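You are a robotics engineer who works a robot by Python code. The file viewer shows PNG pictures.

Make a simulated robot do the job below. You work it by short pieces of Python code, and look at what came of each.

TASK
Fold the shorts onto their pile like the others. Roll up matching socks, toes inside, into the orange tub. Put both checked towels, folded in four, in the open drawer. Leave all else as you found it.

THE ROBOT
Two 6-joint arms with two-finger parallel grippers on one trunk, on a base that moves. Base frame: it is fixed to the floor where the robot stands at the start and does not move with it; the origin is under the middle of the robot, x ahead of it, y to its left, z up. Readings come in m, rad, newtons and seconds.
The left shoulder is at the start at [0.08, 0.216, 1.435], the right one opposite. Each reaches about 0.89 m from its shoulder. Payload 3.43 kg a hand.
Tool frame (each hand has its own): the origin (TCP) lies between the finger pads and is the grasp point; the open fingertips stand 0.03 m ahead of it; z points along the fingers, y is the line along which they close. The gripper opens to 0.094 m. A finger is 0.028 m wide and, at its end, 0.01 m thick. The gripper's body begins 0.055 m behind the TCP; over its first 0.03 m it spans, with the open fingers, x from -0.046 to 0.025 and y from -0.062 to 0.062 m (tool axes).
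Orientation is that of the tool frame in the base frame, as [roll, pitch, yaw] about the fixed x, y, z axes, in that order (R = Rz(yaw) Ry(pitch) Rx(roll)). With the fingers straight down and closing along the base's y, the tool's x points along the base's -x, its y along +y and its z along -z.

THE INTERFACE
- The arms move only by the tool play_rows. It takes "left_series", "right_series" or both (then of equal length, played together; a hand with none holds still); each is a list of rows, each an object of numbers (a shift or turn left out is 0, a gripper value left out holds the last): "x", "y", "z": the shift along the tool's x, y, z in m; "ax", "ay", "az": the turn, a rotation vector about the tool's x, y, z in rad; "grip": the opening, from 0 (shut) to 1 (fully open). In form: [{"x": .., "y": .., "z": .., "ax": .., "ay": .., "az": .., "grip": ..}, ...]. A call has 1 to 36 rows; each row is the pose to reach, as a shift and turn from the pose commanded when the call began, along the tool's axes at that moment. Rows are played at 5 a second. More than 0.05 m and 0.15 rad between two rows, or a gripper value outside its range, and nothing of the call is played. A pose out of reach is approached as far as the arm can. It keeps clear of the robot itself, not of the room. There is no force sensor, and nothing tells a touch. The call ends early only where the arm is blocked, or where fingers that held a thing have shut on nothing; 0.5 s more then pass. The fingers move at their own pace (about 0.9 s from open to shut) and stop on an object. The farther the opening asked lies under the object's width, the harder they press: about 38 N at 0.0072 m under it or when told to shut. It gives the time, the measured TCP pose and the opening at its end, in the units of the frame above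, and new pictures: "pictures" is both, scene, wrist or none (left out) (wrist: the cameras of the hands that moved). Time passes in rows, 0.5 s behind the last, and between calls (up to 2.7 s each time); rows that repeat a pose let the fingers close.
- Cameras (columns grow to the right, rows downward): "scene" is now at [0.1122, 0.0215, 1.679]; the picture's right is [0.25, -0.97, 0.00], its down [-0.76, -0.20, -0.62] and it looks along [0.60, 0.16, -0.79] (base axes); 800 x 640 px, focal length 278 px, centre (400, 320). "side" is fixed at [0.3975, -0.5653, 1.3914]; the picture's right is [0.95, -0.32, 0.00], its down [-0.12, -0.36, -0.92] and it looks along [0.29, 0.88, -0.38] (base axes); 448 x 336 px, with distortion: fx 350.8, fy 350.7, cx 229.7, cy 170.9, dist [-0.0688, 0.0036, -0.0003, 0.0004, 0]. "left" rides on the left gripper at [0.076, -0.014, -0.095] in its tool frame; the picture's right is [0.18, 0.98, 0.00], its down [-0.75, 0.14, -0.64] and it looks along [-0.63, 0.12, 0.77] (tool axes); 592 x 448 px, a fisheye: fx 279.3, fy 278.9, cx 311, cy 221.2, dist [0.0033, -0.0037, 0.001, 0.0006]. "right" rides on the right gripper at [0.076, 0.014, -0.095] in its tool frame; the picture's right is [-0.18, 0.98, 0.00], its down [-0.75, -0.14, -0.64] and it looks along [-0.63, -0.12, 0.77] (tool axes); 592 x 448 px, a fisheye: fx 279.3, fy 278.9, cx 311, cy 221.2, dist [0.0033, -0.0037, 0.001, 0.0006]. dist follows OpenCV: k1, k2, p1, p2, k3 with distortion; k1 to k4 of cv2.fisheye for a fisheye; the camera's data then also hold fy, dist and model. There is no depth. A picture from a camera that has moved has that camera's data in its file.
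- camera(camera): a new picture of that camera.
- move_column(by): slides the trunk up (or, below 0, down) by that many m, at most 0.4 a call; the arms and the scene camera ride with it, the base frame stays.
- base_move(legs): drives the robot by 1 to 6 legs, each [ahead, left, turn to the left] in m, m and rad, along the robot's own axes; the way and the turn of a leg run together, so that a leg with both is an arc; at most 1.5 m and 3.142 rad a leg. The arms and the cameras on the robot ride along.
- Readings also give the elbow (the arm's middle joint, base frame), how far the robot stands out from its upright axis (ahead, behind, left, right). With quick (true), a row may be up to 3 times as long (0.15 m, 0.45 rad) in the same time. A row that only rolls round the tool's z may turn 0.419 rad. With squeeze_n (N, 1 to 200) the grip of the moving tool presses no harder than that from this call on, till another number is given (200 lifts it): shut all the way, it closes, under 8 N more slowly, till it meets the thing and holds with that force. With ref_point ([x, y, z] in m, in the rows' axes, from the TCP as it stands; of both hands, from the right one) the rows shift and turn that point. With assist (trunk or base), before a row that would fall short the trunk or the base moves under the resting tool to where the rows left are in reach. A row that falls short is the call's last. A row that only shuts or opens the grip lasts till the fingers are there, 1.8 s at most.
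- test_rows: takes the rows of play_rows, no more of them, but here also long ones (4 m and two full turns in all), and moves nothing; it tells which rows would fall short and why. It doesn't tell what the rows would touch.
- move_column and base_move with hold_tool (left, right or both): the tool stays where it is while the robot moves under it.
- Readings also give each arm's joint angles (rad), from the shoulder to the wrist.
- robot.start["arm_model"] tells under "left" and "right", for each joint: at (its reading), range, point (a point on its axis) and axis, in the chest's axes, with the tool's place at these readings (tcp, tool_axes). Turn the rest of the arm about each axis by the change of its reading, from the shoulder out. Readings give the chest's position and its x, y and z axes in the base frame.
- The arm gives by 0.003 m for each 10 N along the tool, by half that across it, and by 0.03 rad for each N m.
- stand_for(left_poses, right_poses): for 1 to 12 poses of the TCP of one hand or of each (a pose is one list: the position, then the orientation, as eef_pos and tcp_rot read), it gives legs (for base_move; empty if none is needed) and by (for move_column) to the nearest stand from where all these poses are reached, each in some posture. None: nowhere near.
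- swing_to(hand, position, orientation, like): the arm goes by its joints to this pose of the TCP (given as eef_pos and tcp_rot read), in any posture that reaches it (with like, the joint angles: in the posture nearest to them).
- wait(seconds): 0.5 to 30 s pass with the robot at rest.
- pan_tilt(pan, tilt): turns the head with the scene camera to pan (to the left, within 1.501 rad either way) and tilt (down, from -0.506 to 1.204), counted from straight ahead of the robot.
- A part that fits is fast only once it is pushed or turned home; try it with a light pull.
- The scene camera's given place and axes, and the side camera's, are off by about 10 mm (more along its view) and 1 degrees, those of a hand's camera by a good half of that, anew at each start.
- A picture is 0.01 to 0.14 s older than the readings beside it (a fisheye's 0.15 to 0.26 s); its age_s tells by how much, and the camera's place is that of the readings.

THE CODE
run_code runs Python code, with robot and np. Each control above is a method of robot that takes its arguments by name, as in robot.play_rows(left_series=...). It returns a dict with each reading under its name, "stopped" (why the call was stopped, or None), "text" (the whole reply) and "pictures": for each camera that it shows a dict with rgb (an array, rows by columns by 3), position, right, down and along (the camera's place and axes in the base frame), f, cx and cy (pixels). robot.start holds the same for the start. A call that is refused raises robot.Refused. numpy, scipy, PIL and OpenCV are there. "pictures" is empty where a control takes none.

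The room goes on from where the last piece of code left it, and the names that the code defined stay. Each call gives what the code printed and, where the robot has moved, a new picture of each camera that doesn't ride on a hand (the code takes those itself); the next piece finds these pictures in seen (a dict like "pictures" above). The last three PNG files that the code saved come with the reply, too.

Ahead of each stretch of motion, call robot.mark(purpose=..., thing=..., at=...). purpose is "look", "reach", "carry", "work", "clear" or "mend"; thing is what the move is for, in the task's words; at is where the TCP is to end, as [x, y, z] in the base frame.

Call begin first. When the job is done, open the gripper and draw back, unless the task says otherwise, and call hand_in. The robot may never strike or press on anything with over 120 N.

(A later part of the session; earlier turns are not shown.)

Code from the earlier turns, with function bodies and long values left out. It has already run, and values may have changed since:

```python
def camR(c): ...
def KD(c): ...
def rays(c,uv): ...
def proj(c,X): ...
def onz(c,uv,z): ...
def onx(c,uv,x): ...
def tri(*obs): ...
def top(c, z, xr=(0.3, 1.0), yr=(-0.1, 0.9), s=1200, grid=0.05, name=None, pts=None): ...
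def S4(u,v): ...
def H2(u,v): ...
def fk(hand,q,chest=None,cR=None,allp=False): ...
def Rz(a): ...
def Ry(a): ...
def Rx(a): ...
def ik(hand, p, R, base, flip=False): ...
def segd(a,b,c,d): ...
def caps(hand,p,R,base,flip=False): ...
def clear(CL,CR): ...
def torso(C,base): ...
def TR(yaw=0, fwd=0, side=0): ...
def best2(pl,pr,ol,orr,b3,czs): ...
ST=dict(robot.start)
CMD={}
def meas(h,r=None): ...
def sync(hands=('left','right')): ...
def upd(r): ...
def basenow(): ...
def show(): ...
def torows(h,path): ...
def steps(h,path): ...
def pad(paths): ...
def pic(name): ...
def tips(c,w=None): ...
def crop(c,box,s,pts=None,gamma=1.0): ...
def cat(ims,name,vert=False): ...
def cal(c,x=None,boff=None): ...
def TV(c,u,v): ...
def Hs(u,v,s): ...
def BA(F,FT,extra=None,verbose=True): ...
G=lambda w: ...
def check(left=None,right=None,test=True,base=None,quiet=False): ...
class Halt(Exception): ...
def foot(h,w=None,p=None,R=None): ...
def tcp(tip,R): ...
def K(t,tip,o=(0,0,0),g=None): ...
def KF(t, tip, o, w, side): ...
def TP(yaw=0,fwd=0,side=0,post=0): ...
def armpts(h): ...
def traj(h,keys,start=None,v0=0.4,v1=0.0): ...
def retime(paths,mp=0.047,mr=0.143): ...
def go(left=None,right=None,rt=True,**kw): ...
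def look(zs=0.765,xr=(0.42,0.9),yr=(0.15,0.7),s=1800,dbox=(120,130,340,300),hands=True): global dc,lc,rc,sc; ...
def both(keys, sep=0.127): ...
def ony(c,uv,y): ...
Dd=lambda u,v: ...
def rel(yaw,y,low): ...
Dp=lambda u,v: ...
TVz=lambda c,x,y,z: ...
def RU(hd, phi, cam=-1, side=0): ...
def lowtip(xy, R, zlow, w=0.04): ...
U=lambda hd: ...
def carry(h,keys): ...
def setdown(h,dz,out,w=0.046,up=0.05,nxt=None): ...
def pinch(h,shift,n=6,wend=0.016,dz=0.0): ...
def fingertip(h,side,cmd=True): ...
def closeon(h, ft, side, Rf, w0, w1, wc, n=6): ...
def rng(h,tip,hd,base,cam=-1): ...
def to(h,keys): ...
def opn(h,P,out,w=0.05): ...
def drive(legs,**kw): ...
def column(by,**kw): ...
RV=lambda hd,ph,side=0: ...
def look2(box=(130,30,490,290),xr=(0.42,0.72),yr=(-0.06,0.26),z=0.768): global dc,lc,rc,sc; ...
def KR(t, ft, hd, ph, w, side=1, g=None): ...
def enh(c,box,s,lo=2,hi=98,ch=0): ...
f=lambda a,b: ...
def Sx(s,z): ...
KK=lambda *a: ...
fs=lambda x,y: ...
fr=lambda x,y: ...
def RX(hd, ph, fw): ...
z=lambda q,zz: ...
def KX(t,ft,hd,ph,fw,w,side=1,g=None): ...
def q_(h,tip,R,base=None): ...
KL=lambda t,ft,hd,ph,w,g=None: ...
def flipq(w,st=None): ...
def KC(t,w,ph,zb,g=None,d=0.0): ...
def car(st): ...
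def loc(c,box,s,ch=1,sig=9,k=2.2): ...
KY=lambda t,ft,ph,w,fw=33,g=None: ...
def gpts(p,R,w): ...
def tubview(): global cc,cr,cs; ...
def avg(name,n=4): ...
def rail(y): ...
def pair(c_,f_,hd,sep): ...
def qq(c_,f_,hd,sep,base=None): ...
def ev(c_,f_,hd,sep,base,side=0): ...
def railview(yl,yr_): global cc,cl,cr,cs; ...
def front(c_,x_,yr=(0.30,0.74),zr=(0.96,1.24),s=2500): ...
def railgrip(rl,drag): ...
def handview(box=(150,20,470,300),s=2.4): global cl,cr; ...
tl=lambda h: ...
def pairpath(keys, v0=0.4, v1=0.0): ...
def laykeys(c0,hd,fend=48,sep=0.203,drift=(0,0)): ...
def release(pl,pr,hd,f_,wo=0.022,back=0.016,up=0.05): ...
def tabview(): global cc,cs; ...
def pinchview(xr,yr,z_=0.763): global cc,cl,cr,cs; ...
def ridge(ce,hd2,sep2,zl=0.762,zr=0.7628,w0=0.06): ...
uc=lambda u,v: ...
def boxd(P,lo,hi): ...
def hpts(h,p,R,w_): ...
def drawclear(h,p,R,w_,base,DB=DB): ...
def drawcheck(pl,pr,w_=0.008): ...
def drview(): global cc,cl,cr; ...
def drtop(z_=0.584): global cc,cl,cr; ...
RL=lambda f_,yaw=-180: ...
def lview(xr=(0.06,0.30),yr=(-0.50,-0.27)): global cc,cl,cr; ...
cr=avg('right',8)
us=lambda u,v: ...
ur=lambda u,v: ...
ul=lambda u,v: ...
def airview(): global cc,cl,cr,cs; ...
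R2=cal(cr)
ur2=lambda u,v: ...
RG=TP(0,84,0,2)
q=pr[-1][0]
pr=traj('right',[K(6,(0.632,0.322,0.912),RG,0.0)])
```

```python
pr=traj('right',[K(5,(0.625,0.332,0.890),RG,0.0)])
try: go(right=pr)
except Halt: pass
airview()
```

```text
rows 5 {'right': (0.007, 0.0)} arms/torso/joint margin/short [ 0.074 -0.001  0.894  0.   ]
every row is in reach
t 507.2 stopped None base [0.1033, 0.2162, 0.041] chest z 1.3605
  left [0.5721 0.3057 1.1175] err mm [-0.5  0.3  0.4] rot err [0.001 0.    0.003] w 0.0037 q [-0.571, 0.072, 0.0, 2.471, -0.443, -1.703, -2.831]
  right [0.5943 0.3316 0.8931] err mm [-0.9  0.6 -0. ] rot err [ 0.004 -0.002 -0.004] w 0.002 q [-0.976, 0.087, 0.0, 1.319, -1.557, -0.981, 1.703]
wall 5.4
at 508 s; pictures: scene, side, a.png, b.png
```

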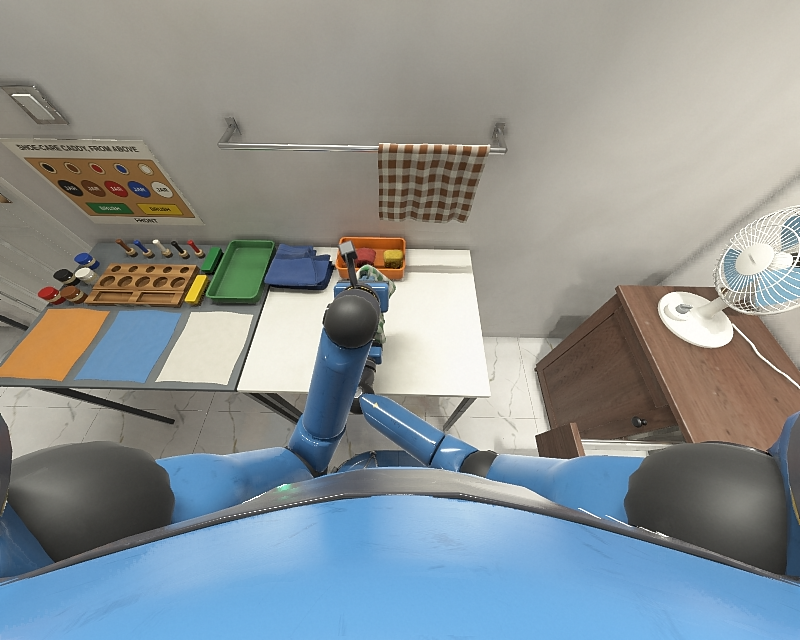

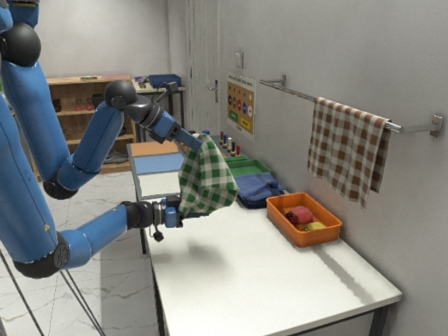

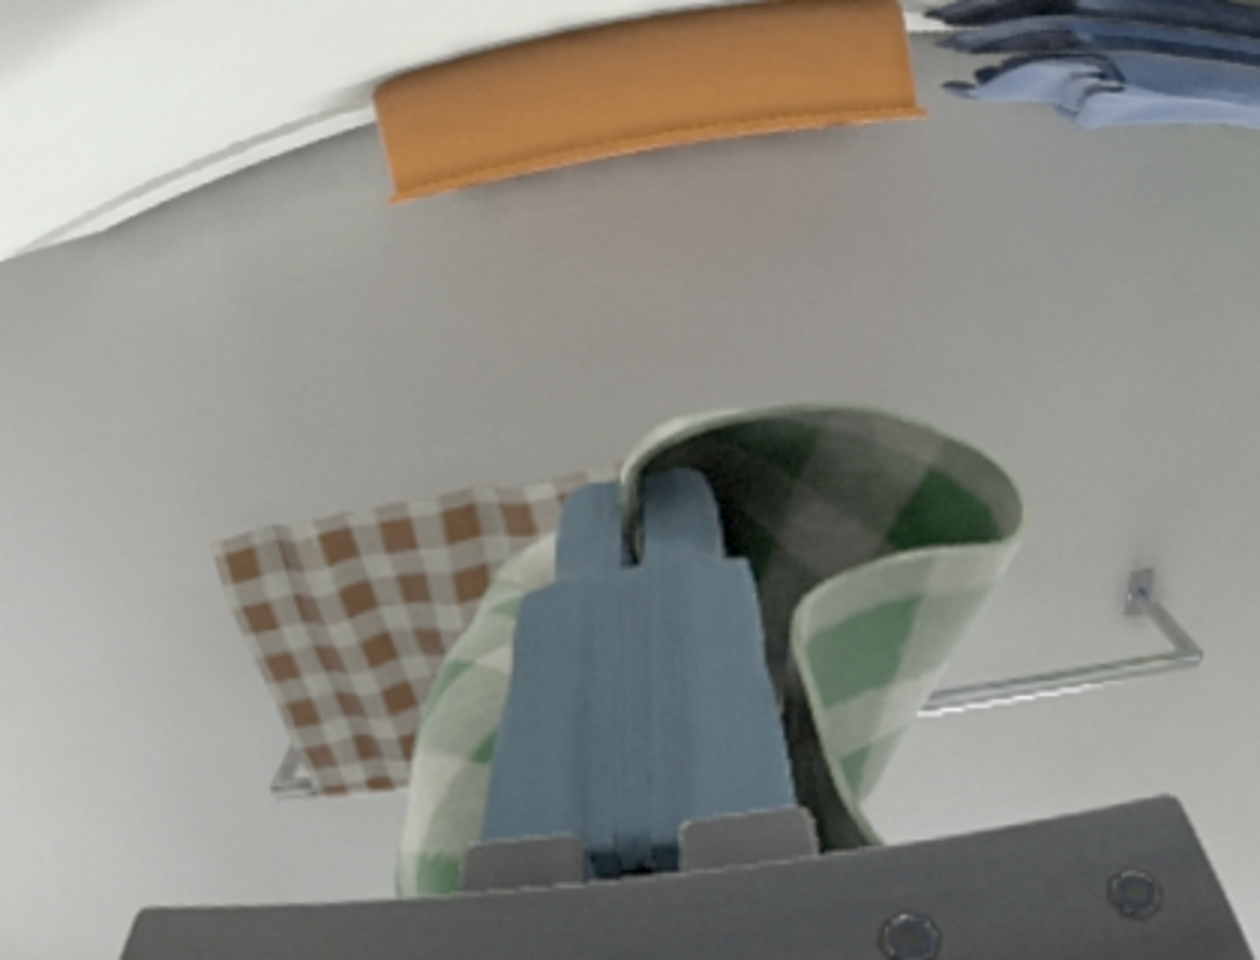

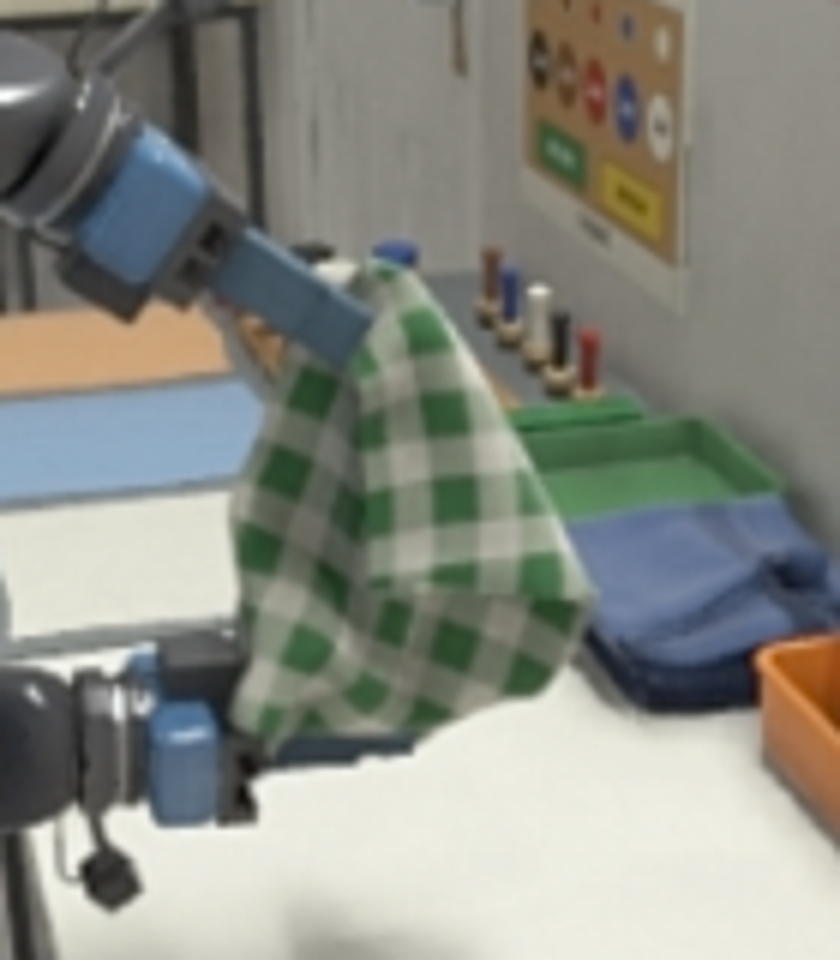

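```python
import inspect
cr=avg('right',2); cs=avg('side',4); cl=avg('left',2); cc=avg('scene',3)
cat([crop(cl,(0,0,592,448),1.5,None,0.7),crop(cr,(0,0,592,448),1.5,None,0.7)],'a.png')
crop(cs,(140,90,280,250),6,None,0.8).save('b.png')
print(proj(cal(cc),[[0.6,0.32,1.0]]))
crop(cc,(250,170,450,370),5,None,0.8).save('c.png')
print(meas('left'),meas('right'),ST['text'][:1500])
```

```text
[[366.23851119 304.32826228]]
(array([0.5721, 0.3057, 1.1175]), array([[ 6.13993006e-01,  4.23087176e-02,  7.88176732e-01],
       [ 2.58028801e-02, -9.99104554e-01,  3.35306072e-02],
       [ 7.88889599e-01, -2.50328597e-04, -6.14534895e-01]])) (array([0.5943, 0.3316, 0.8931]), array([[-1.02614717e-01, -3.08124618e-02,  9.94243839e-01],
       [ 3.68660718e-04,  9.99518883e-01,  3.10139889e-02],
       [-9.94721109e-01,  3.54903035e-03, -1.02553988e-01]])) time: 507.2
left_eef_pos: [0.5721, 0.3057, 1.1175]
left_tcp_rot: [3.142, -0.909, 0.042]
left_gripper_width: 0.0037
left_joint angles: [-0.571, 0.072, 0.0, 2.471, -0.443, -1.703, -2.831]
left_elbow: [0.229, 0.404, 1.002]
right_eef_pos: [0.5943, 0.3316, 0.8931]
right_tcp_rot: [3.107, 1.468, 3.138]
right_gripper_width: 0.002
right_joint angles: [-0.976, 0.087, 0.0, 1.319, -1.557, -0.981, 1.703]
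right_elbow: [0.229, 0.063, 1.0029]
right joints allow a turn about the tool's z of: [1.222, -4.712]
trunk travel left (down, up): [-0.692, 0.148]
robot x, y, heading: [0.1033, 0.2162, 0.041]
stands out: [0.53, 0.37, 0.35, 0.37]
chest position: [0.1046, 0.217, 1.3605]
chest axes: [[0.999, 0.0441, -0.0002], [-0.0441, 0.999, -0.0001], [0.0002, 0.0001, 1.0]]
head pan, tilt: [0.0, 1.051]
at 508 s; pictures: a.png, b.png, c.png
```

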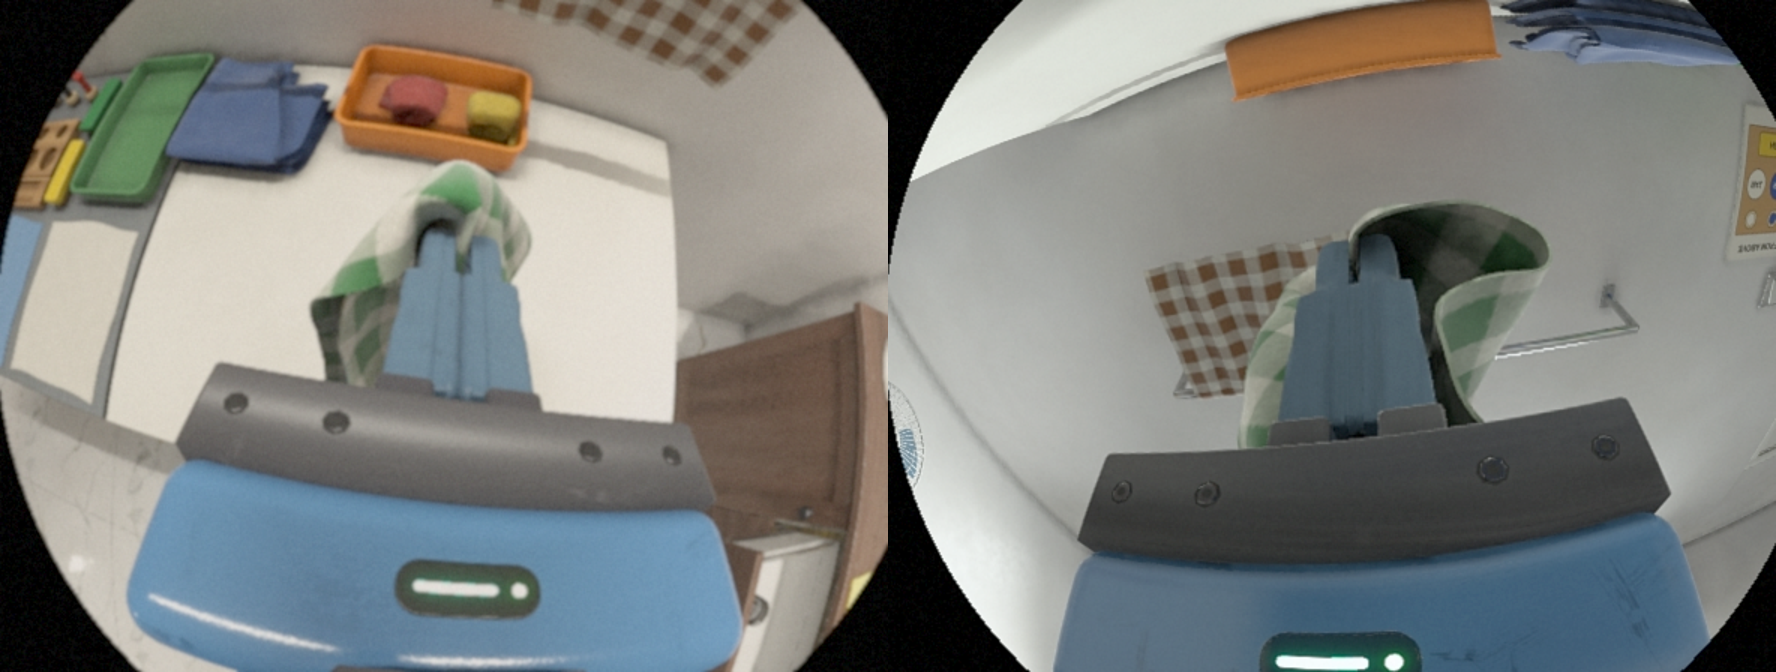

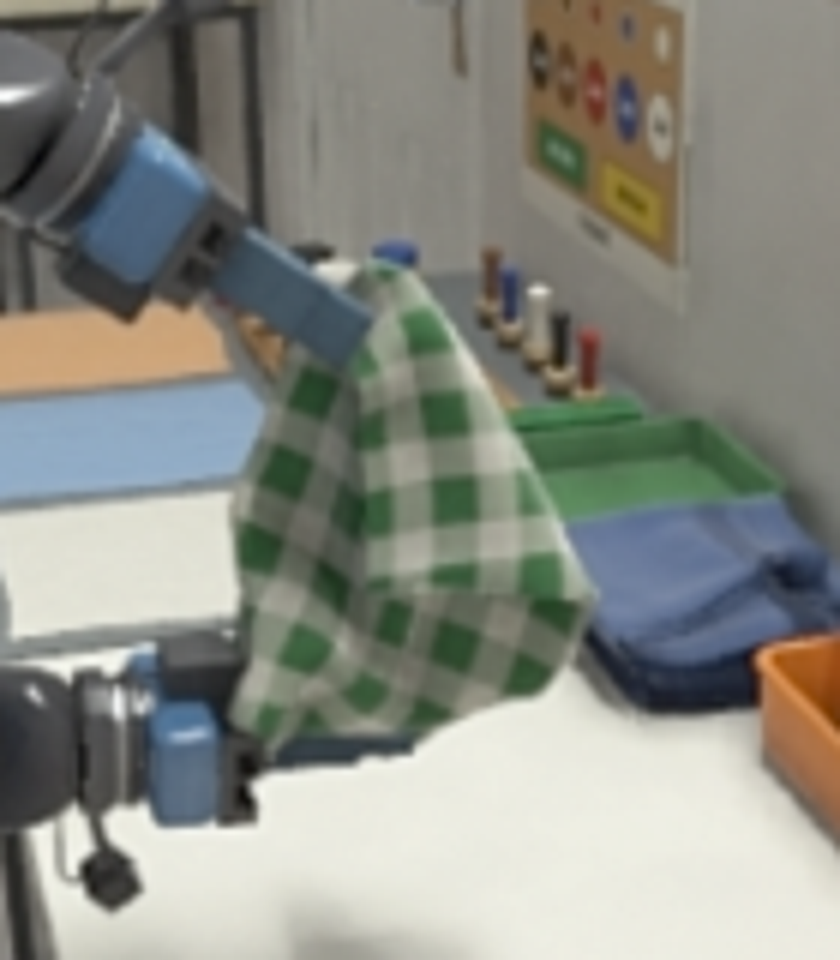

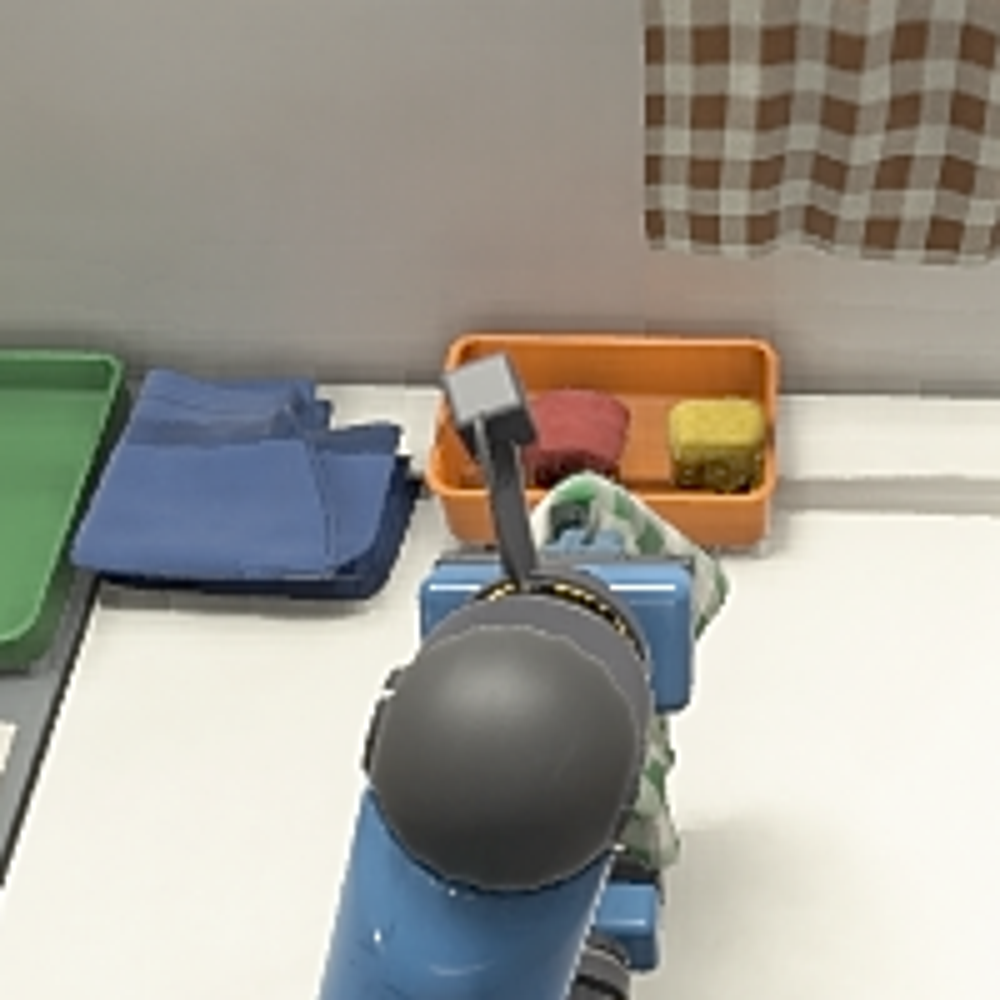

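```python
R=CMD['right'][1]; t0=tl('right')
pr=traj('right',[K(2,t0,R,G(0.022)),K(4,t0+[-0.012,0,-0.006],R,G(0.03)),K(8,t0+[-0.06,-0.004,-0.008],R,G(0.03)),K(12,t0+[-0.105,-0.02,0.0],TP(0,86,0,6),G(0.03))])
ok=check(right=pr)
```

```text
rows 12 {'right': (0.0161, 0.027)} arms/torso/joint margin/short [ 0.038 -0.028  0.658  0.   ]
right hand would fall short: row 4, 5, 6, 7, 8, 9, 10, 11, 12 (row 4: the arm would meet the robot's body; short by 0.003 m and 0.0 rad; no clear posture reaches the last pose from here; it does with the base 0.0 m ahead and 0.1 to the left; it does with the tool turned by [-0.017, 0.367, 0.367] rad about the base axes; with assist the robot looks for a place from which the rows are in reach)
at 508 s; pictures: scene, side
```

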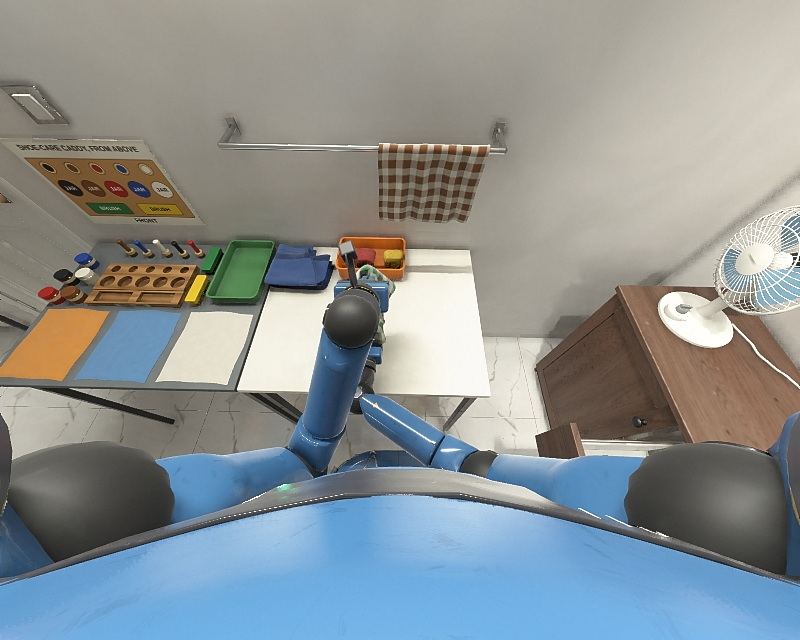

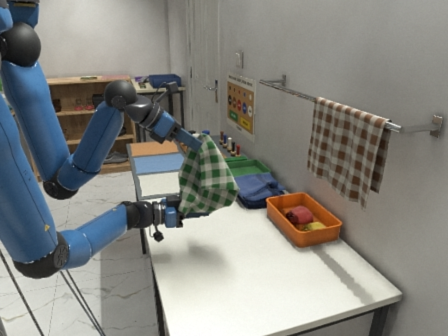

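```python
R=CMD['right'][1]; t0=tl('right'); RLf=CMD['left'][1]; l0=tl('left')
pr=traj('right',[K(2,t0,R,G(0.022)),K(4,t0+[0,0,-0.006],R,G(0.03)),K(9,t0+[0,-0.004,-0.008],R,G(0.03)),K(15,t0+[-0.012,-0.05,0.01],TP(0,86,0,18),G(0.04))])
pl=traj('left',[K(3,l0,RLf,0.0),K(9,l0+[0.065,0,0.022],RLf,0.0),K(15,l0+[0.11,0,0.03],RLf,0.0)],v0=0)
ok=check(pl,pr)
if ok:
    robot.mark(purpose='mend',thing='green checked towel',at=[float(v) for v in pl[-1][0]])
    go(pl,pr,squeeze_n=200)
    cr=avg('right',2); cs=avg('side',4); cl=avg('left',2); cc=avg('scene',3)
    cat([crop(cl,(0,0,592,448),1.5,None,0.7),crop(cr,(0,0,592,448),1.5,None,0.7)],'a.png')
    crop(cs,(160,80,300,250),6,None,0.8).save('b.png')
```

```text
rows 15 {'left': (0.0153, 0.0), 'right': (0.0137, 0.068)} arms/torso/joint margin/short [ 0.041 -0.001  0.095  0.   ]
every row is in reach
rows 15 {'left': (0.0153, 0.0), 'right': (0.0137, 0.068)} arms/torso/joint margin/short [ 0.041 -0.001  0.095  0.   ]
every row is in reach
t 512.4 stopped None base [0.1033, 0.2162, 0.041] chest z 1.3605
  left [0.6821 0.3057 1.1475] err mm [-0.5  0.3  0.4] rot err [0.001 0.    0.003] w 0.0037 q [-0.421, 0.354, 0.0, 2.182, -0.328, -1.665, -2.906]
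  right [0.5832 0.2731 0.9022] err mm [-1.3  0.3  0.1] rot err [-0.003 -0.003  0.002] w 0.04 q [-0.764, -0.175, 0.0, 1.606, -1.688, -0.496, 1.737]
wall 12.5
at 513 s; pictures: scene, side, a.png, b.png
```

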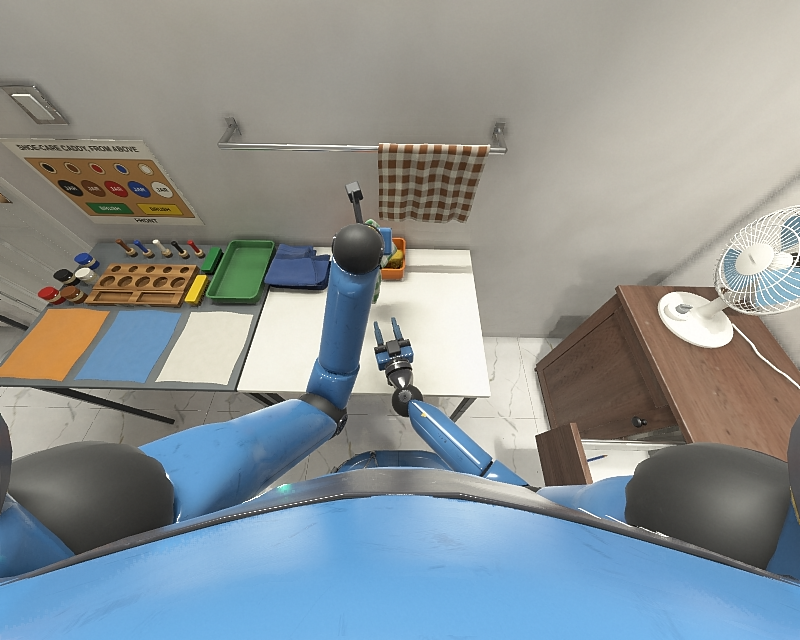

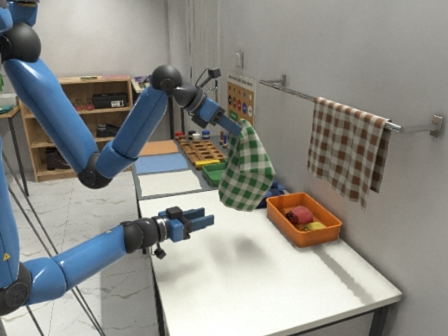

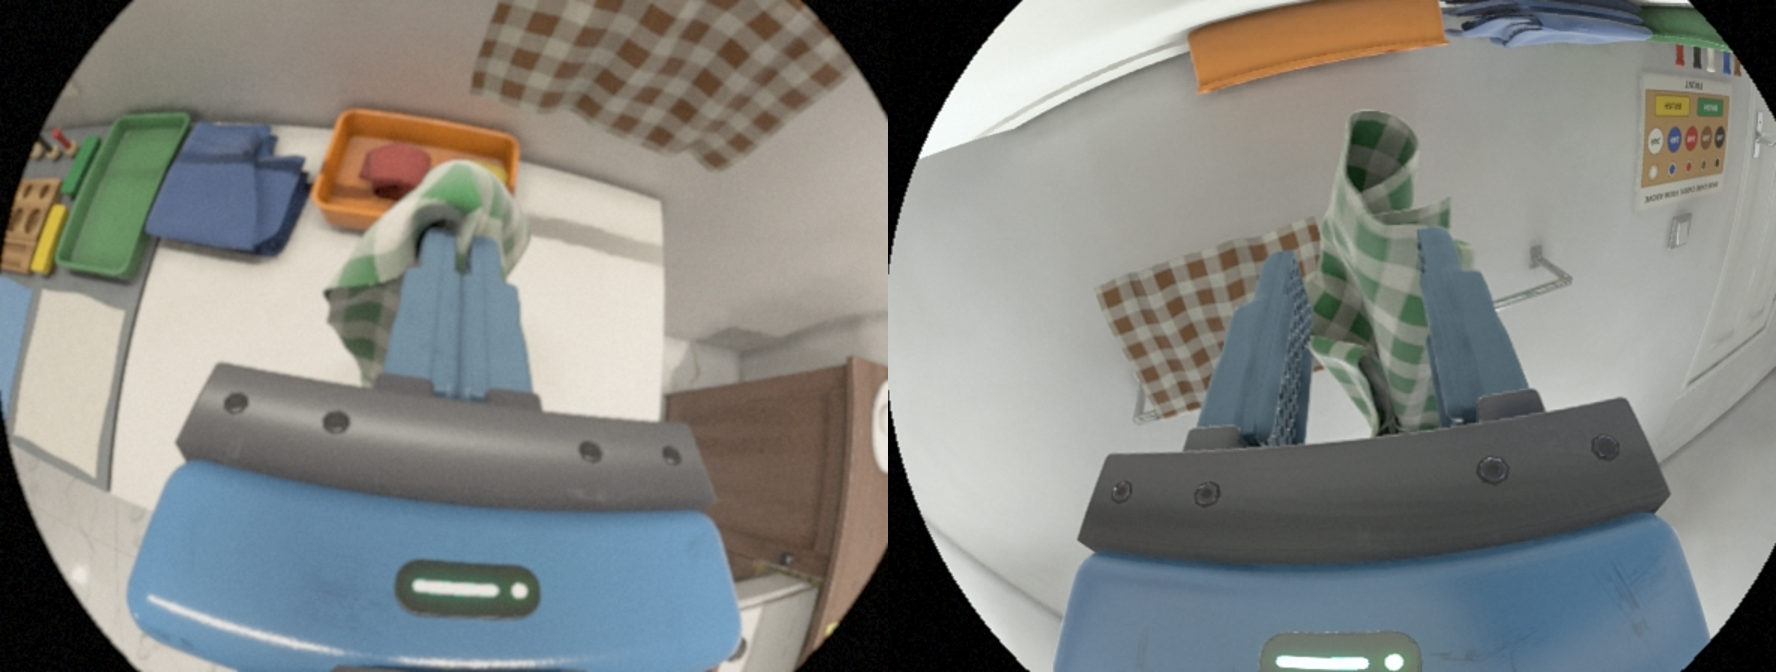

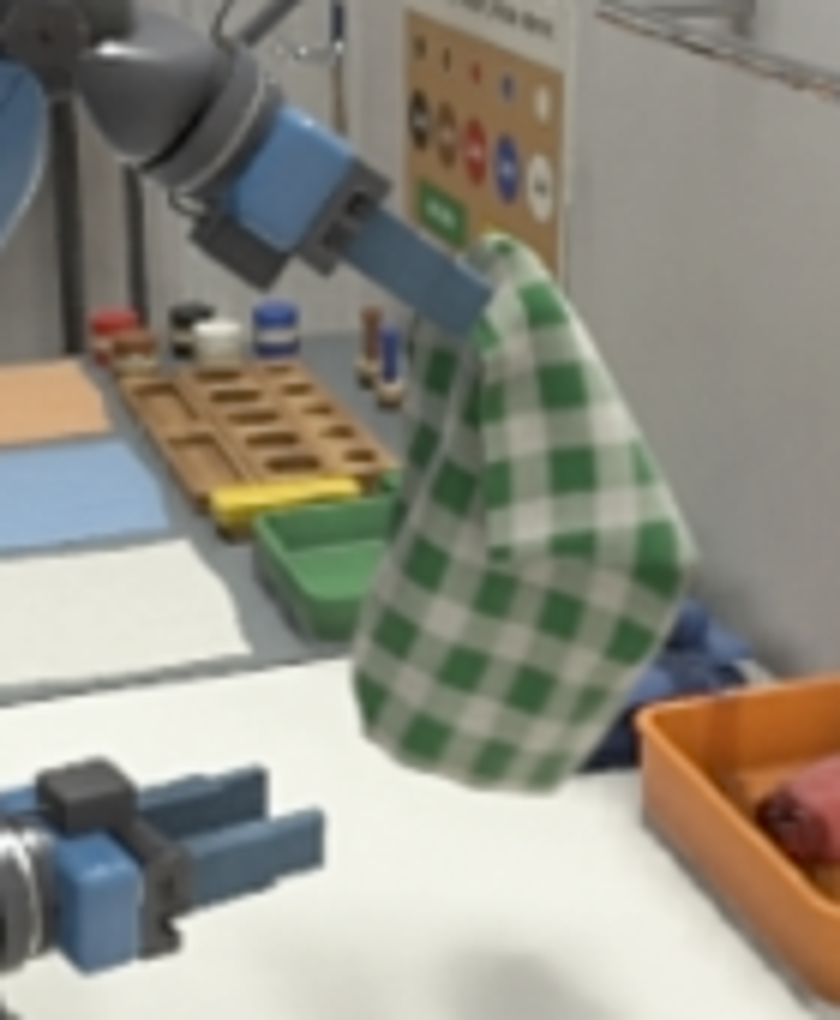

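```python
cr=avg('right',4)
crop(cr,(250,50,420,310),5,None,0.6).rotate(180).save('a.png')
cs=avg('side',8)
crop(cs,(205,110,285,220),11,None,0.8).save('b.png')
```

```text
at 514 s; pictures: a.png, b.png
```

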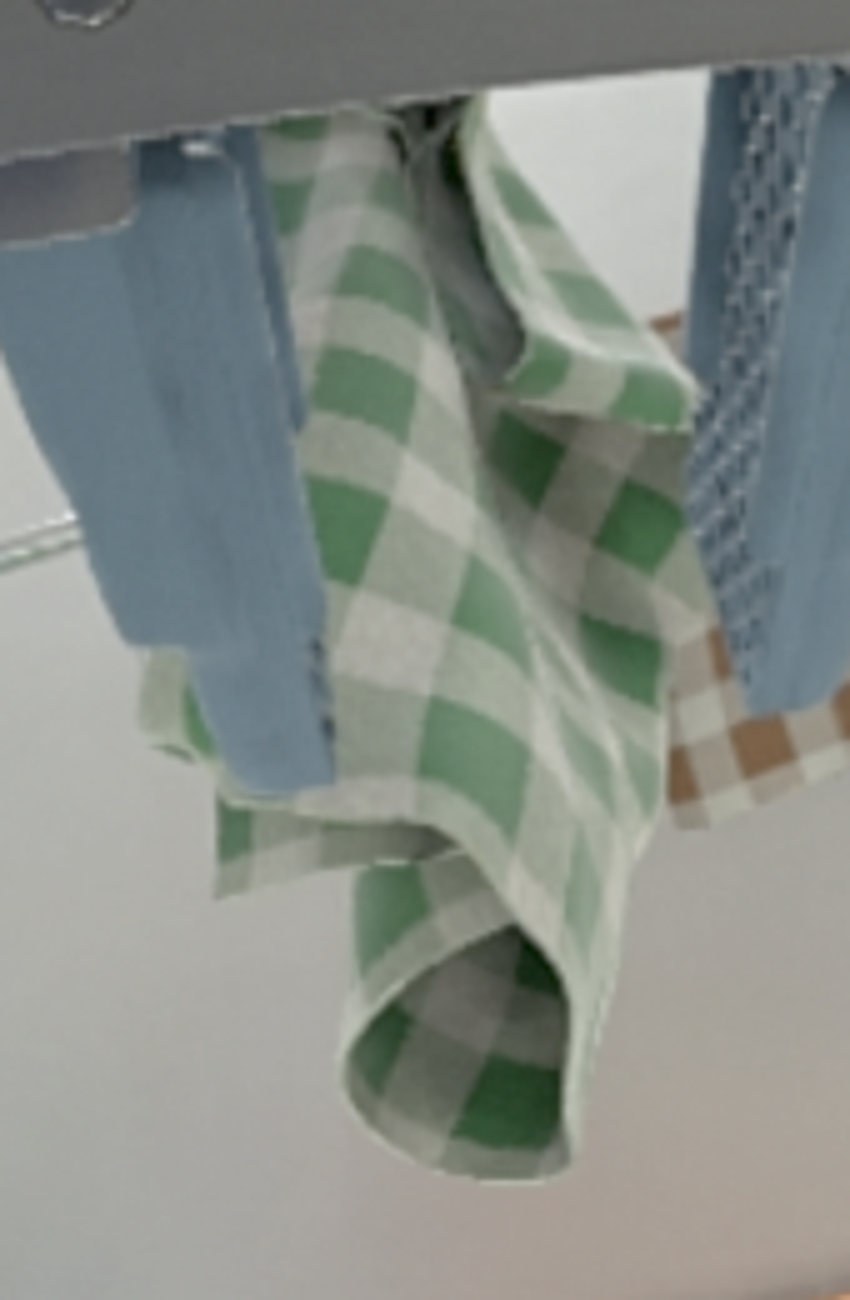

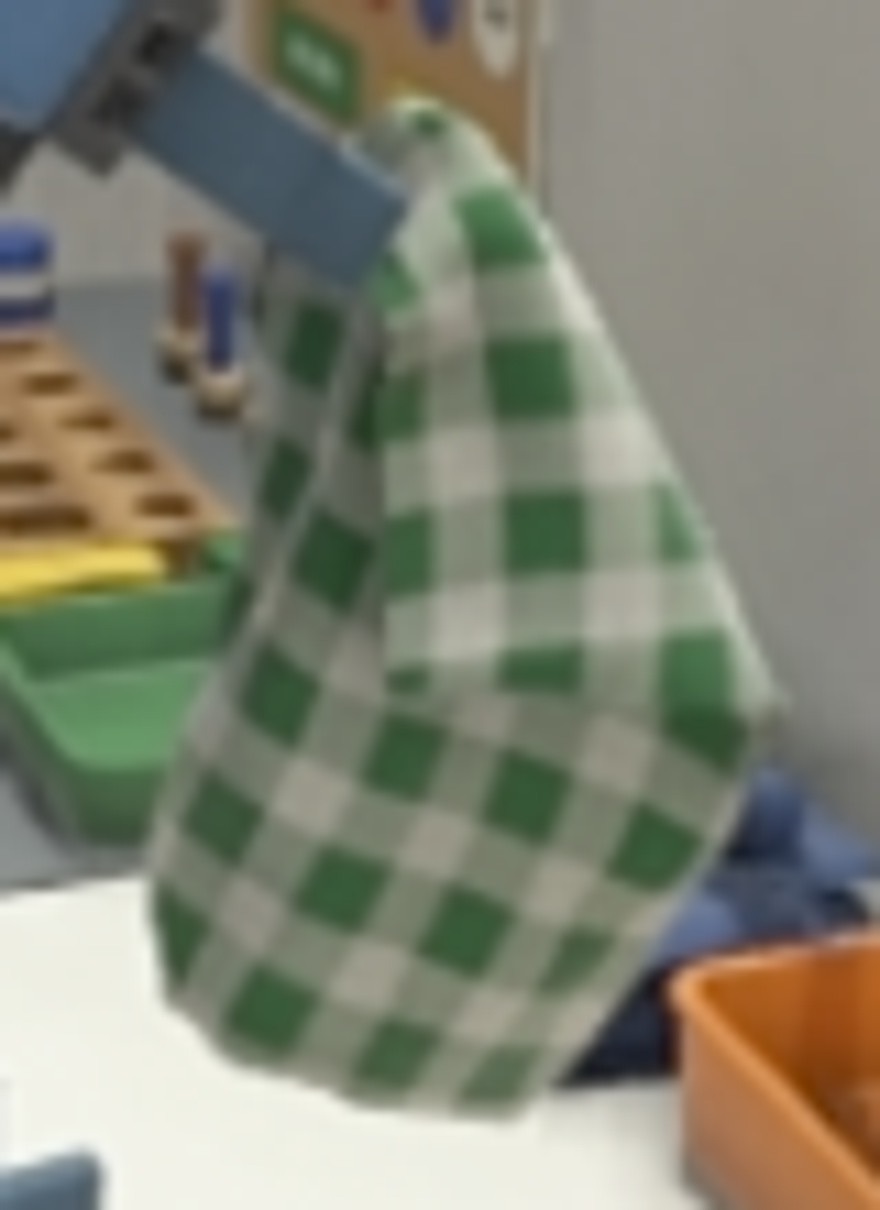

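```python
Cr=cal(cr); Cs=cal(cs)
fr=lambda a,b:(250+(850-a)/5-0.5,50+(1300-b)/5-0.5)
fs=lambda a,b:(205+a/11-0.5,110+b/11-0.5)
for nm,a,b in [('corner',(508,383),(388,692)),('hem mid',(527,335),(385,600)),('fold far',(690,425),(775,715)),('bottom',(520,1180),(520,1115))]:
    print(nm,tri((Cr,fr(*a)),(Cs,fs(*b))))
print(tl('left'),tl('right'))
# hem line: intersect right rays with x plane
for a in [(508,383),(527,335),(505,290),(478,230),(468,160),(470,110),(395,115),(420,230),(450,340),(478,430),(480,500),(540,640)]:
    print(a,onx(Cr,fr(*a),0.70).round(3))
```

```text
corner (array([0.7127, 0.2959, 1.011 ]), [0.0017, 0.0017])
hem mid (array([0.7158, 0.294 , 1.0318]), [0.0047, 0.0047])
fold far (array([0.7899, 0.256 , 1.0243]), [0.0178, 0.0178])
bottom (array([0.7695, 0.3372, 0.8607]), [0.0043, 0.0043])
[0.70624824 0.3063342  1.12866395] [0.613 0.282 0.9  ]
(508, 383) [[0.7   0.295 1.003]]
(527, 335) [[0.7   0.289 1.013]]
(505, 290) [[0.7   0.291 1.026]]
(478, 230) [[0.7   0.294 1.046]]
(468, 160) [[0.7   0.293 1.068]]
(470, 110) [[0.7   0.29  1.085]]
(395, 115) [[0.7   0.308 1.093]]
(420, 230) [[0.7   0.307 1.052]]
(450, 340) [[0.7   0.304 1.018]]
(478, 430) [[0.7   0.302 0.994]]
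(480, 500) [[0.7   0.304 0.978]]
(540, 640) [[0.7   0.299 0.946]]
at 514 s; pictures: none, as the robot has not moved
```

```python
Rg=TP(0,88,0,16)
pr=traj('right',[K(5,(0.628,0.272,0.975),TP(0,87,0,17),G(0.038)),K(10,(0.668,0.272,1.034),Rg,G(0.036))])
robot.mark(purpose='mend',thing='green checked towel',at=[float(v) for v in pr[-1][0]])
go(right=pr)
cr2=avg('right',3); cs=avg('side',4)
crop(cr2,(180,20,420,310),4,None,0.6).rotate(180).save('a.png')
crop(cs,(190,110,285,220),9,None,0.8).save('b.png')
```

```text
rows 10 {'right': (0.0186, 0.007)} arms/torso/joint margin/short [0.058 0.017 0.647 0.   ]
every row is in reach
t 516.2 stopped None base [0.1033, 0.2162, 0.041] chest z 1.3605
  left [0.6822 0.3059 1.1474] err mm [-0.4  0.5  0.3] rot err [0.001 0.    0.003] w 0.0037 q [-0.421, 0.354, 0.0, 2.182, -0.328, -1.665, -2.908]
  right [0.6389 0.2646 1.0349] err mm [-0.3  0.9 -0.1] rot err [0.002 0.002 0.002] w 0.037 q [-0.641, -0.091, 0.0, 1.923, -0.965, -0.497, 0.922]
wall 5.6
at 516 s; pictures: scene, side, a.png, b.png
```

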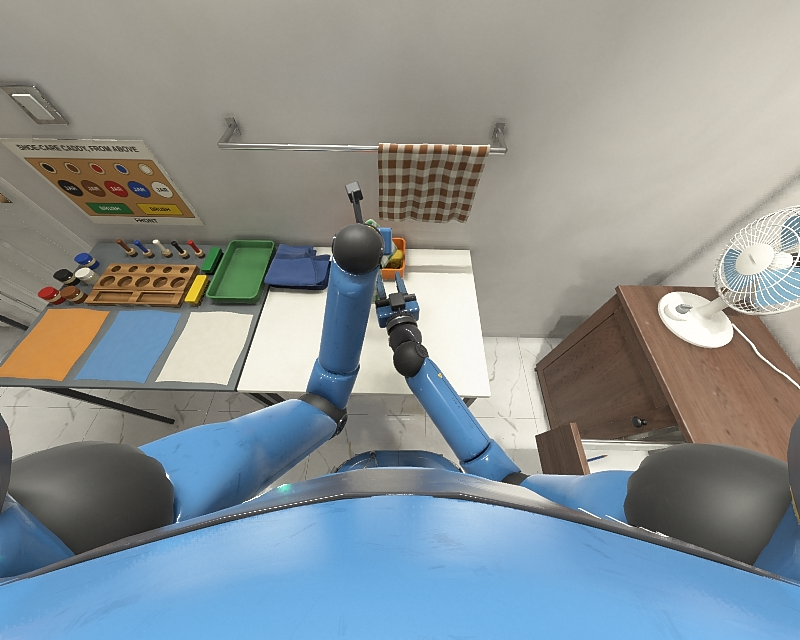

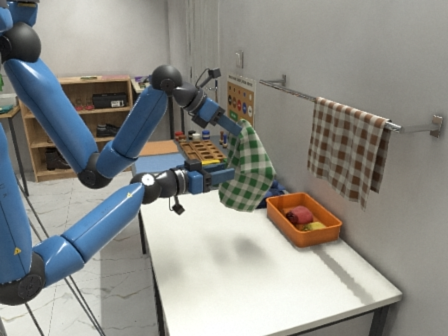

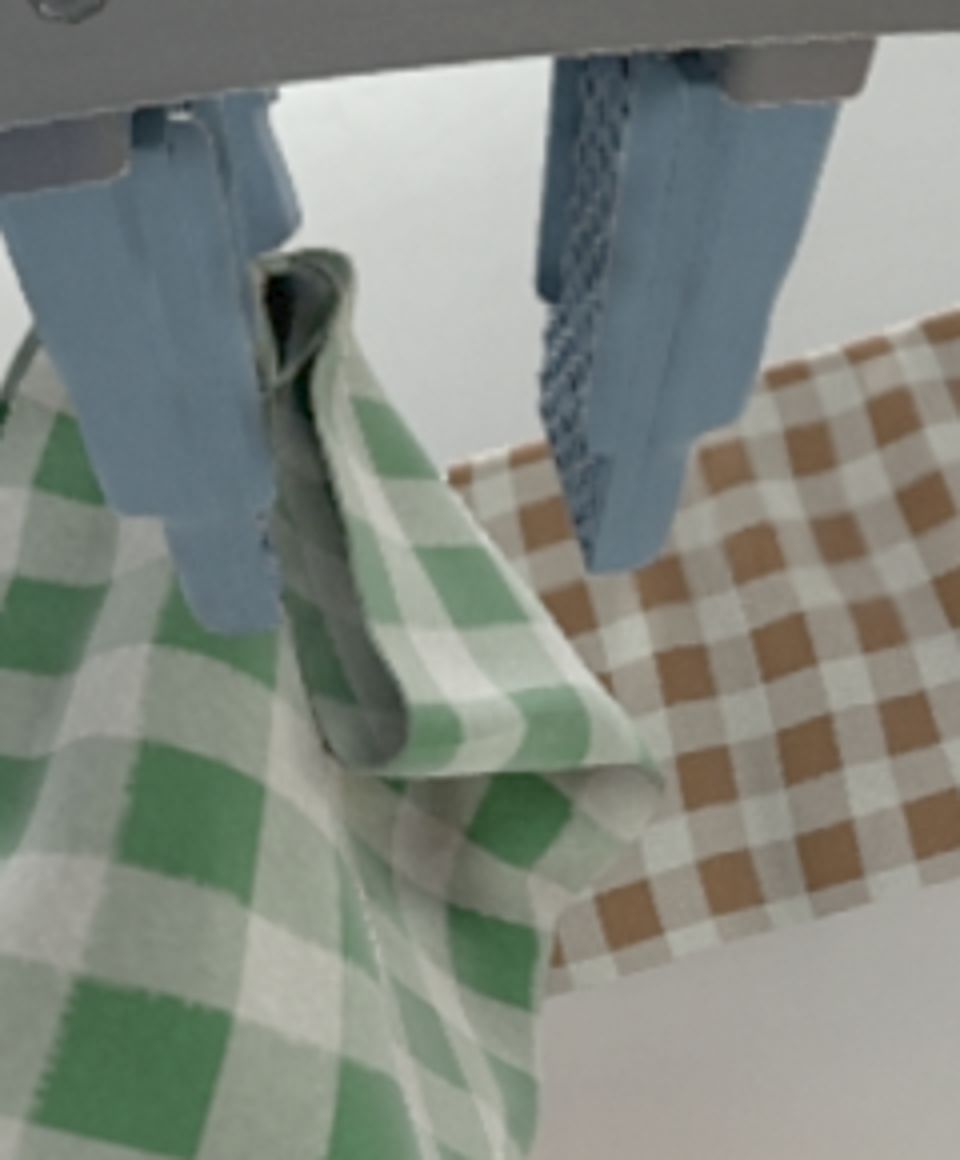

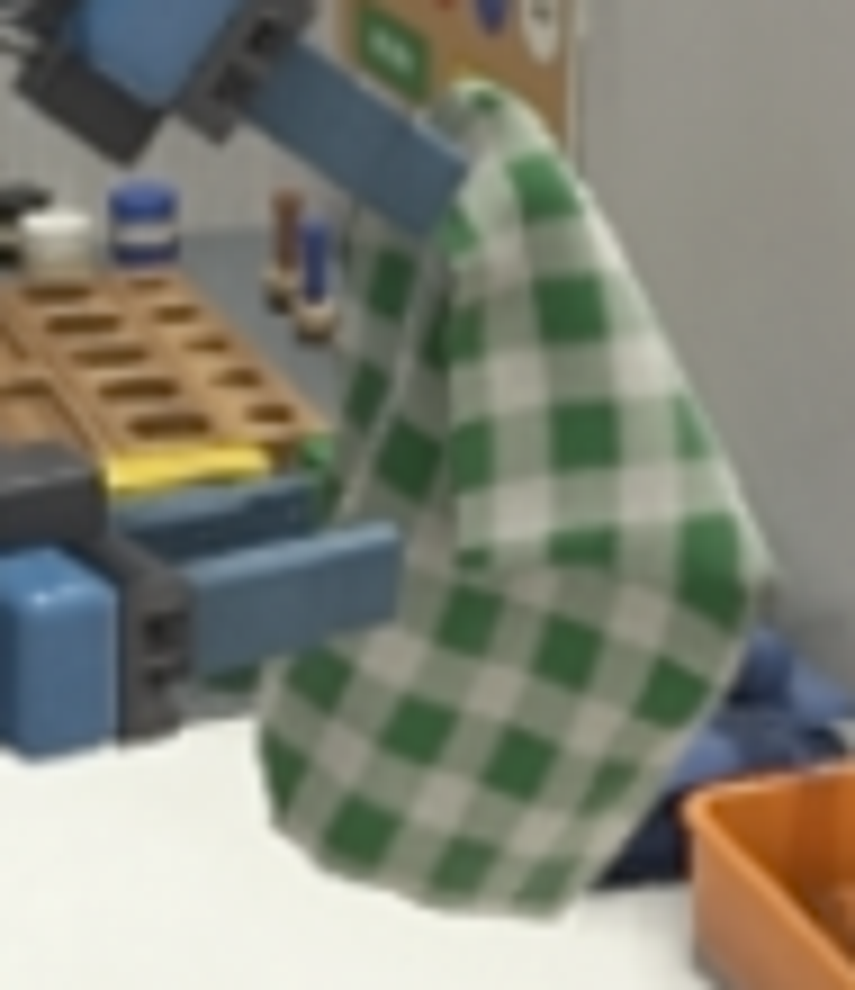

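```python
Cr2=cal(cr2); Cs=cal(cs)
fr2=lambda a,b:(180+(960-a)/4-0.5,20+(1160-b)/4-0.5)
fs2=lambda a,b:(190+a/9-0.5,110+b/9-0.5)
print('outer corner',tri((Cr2,fr2(408,703)),(Cr,fr(527,333))),tri((Cr2,fr2(408,703)),(Cs,fs2(458,548))))
print('tube bottom',tri((Cr2,fr2(375,768)),(Cr,fr(505,385))),tri((Cr2,fr2(375,768)),(Cs,fs2(458,570))))
print('fold far',tri((Cr2,fr2(655,770)),(Cs,fs2(765,575))))
print('green sq corner',tri((Cr2,fr2(560,684)),(Cs,fs2(615,528))))
print('body sq',tri((Cr2,fr2(520,815)),(Cr,fr(643,522))))
for a in [(408,740),(395,680),(360,600),(345,500),(315,420),(328,750),(305,690),(285,610)]:
    print(a,onx(Cr2,fr2(*a),0.712).round(4))
crop(cr2,(290,90,380,260),8,None,0.5).rotate(180).save('a.png')
```

```text
outer corner (array([0.7157, 0.2903, 1.0266]), [0.0009, 0.0009]) (array([0.7108, 0.2867, 1.022 ]), [0.0026, 0.0026])
tube bottom (array([0.7198, 0.2985, 1.0182]), [0.0006, 0.0006]) (array([0.713 , 0.2939, 1.0126]), [0.0036, 0.0036])
fold far (array([0.7974, 0.2525, 1.0193]), [0.0059, 0.0059])
green sq corner (array([0.7534, 0.2658, 1.0325]), [0.0036, 0.0036])
body sq (array([0.7964, 0.2865, 1.0226]), [0.0009, 0.0009])
(408, 740) [[0.712  0.2897 1.0188]]
(395, 680) [[0.712  0.2899 1.0294]]
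(360, 600) [[0.712  0.2933 1.0453]]
(345, 500) [[0.712  0.293  1.0653]]
(315, 420) [[0.712  0.2962 1.0843]]
(328, 750) [[0.712  0.303  1.0205]]
(305, 690) [[0.712  0.3053 1.0318]]
(285, 610) [[0.712  0.3069 1.0473]]
at 516 s; pictures: a.png
```

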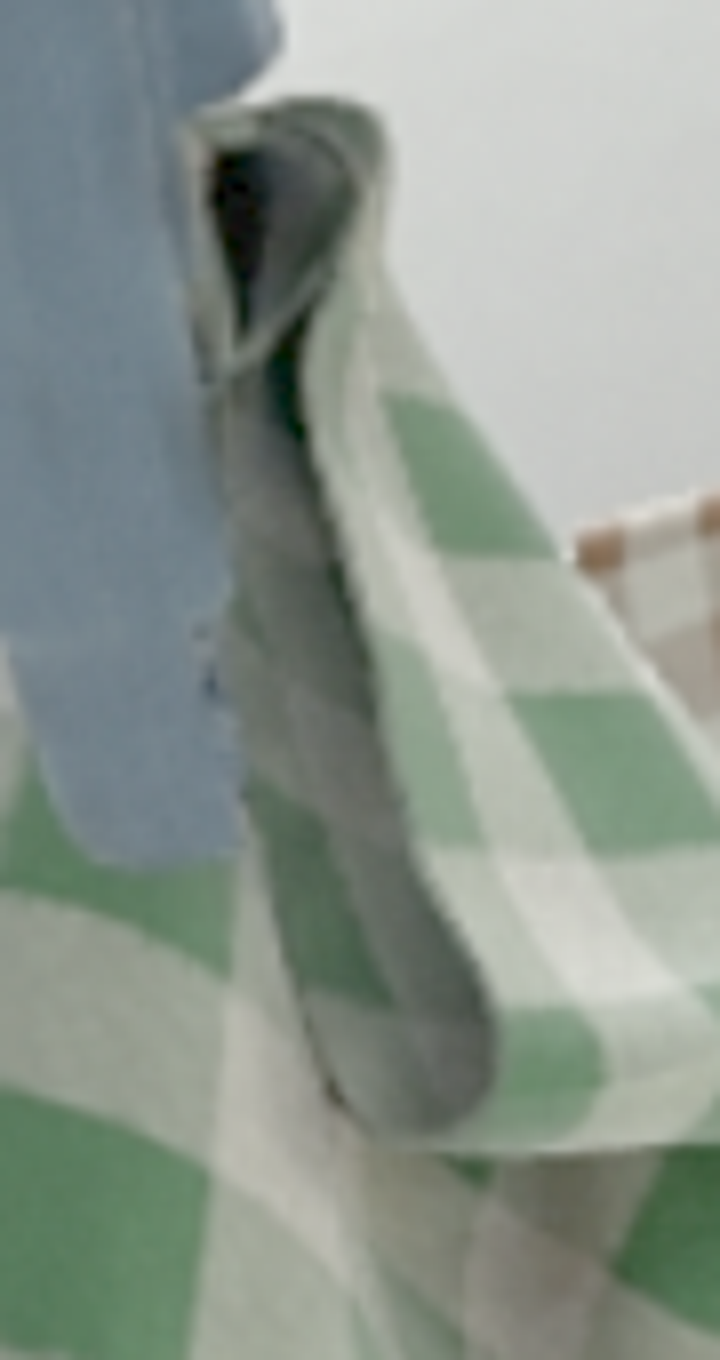

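```python
P1={'a':(490,615),'b':(470,775),'c':(345,530),'d':(365,392),'e':(380,278),'f':(525,450),'g':(643,522),'h':(620,657),'i':(595,770),'j':(585,900)}
P2={'A':(195,822),'B':(130,1060),'C':(45,620),'D':(70,450),'E':(230,640),'F':(520,815),'G':(490,960),'H':(400,1030),'I':(365,930)}
PS={'s1':(400,465),'s2':(315,682),'s3':(465,615),'s4':(420,728),'s5':(567,652),'s6':(517,762),'s7':(365,828),'s8':(670,688),'s9':(392,280),'s10':(365,392),'s11':(280,775)}
for k2,b in P2.items():
    for k1,a in P1.items():
        X,e=tri((Cr2,fr2(*b)),(Cr,fr(*a)))
        if e[0]<0.0022 and 0.62<X[0]<0.85:
            u=proj(Cs,X)[0]; us=((u[0]+.5-190)*9,(u[1]+.5-110)*9)
            d={k:np.hypot(us[0]-v[0],us[1]-v[1]) for k,v in PS.items()}; kk=min(d,key=d.get)
            print(k2,k1,X,e[0],np.round(us),kk,round(d[kk]))
```

```text
A c [0.7732 0.3575 1.0327] 0.001 [558. 413.] s1 167
A d [0.6965 0.3218 1.0089] 0.0011 [373. 545.] s1 84
A e [0.6549 0.3026 0.9961] 0.0014 [265. 621.] s2 79
B c [0.6862 0.3283 0.9724] 0.0015 [335. 646.] s2 41
B d [0.6495 0.3082 0.9697] 0.0008 [243. 693.] s2 73
B e [0.6258 0.2955 0.968 ] 0.0001 [181. 725.] s11 111
F g [0.7964 0.2865 1.0226] 0.0009 [709. 508.] s8 184
G h [0.8069 0.3023 0.9925] 0.0011 [714. 574.] s8 122
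H f [0.6804 0.2903 0.9714] 0.0002 [355. 699.] s2 43
I a [0.7857 0.3262 1.0029] 0.0014 [626. 526.] s5 140
I f [0.7013 0.2964 0.9877] 0.0021 [413. 635.] s3 56
at 516 s; pictures: none, as the robot has not moved
```

```python
for k2,b in P2.items():
    for k1,a in PS.items():
        X,e=tri((Cr2,fr2(*b)),(Cs,fs2(*a)))
        if e[0]<0.007 and 0.62<X[0]<0.85:
            u=proj(Cr,X)[0]; us=(850-(u[0]+.5-250)*5,1300-(u[1]+.5-50)*5)
            d={k:np.hypot(us[0]-v[0],us[1]-v[1]) for k,v in P1.items()}; kk=min(d,key=d.get)
            print(k2,k1,X,e[0],np.round(us),kk,round(d[kk]))
crop(cr2,(150,0,560,330),2.6,None,0.6).rotate(180).save('a.png')
```

```text
B s2 [0.675  0.3208 0.9685] 0.0041 [352. 503.] c 28
B s3 [0.7373 0.3546 0.9717] 0.0063 [324. 681.] c 153
C s10 [0.7018 0.3483 1.0514] 0.0011 [254. 300.] e 128
D s9 [0.7081 0.3451 1.09  ] 0.0025 [270. 198.] e 136
E s1 [0.702  0.3132 1.0389] 0.0006 [403. 288.] e 25
F s2 [0.6601 0.2674 0.9898] 0.0002 [599. 256.] f 208
F s3 [0.7106 0.2748 1.002 ] 0.0002 [617. 384.] f 114
G s2 [0.6648 0.277  0.9801] 0.0049 [564. 334.] f 122
G s3 [0.7184 0.2889 0.9882] 0.0069 [575. 481.] f 58
G s5 [0.7492 0.2895 0.9824] 0.004 [616. 575.] g 59
G s11 [0.6465 0.2672 0.9679] 0.0066 [607. 301.] f 170
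H s2 [0.6686 0.2891 0.9745] 0.0046 [508. 396.] f 57
H s3 [0.7251 0.3068 0.9803] 0.0066 [508. 556.] a 62
H s5 [0.7576 0.3103 0.973 ] 0.0046 [545. 656.] a 68
H s11 [0.6493 0.277  0.9632] 0.0069 [556. 357.] f 98
I s2 [0.6659 0.2871 0.9814] 0.0009 [507. 352.] f 100
I s3 [0.7208 0.3038 0.9903] 0.0015 [507. 501.] f 54
at 516 s; pictures: a.png
```

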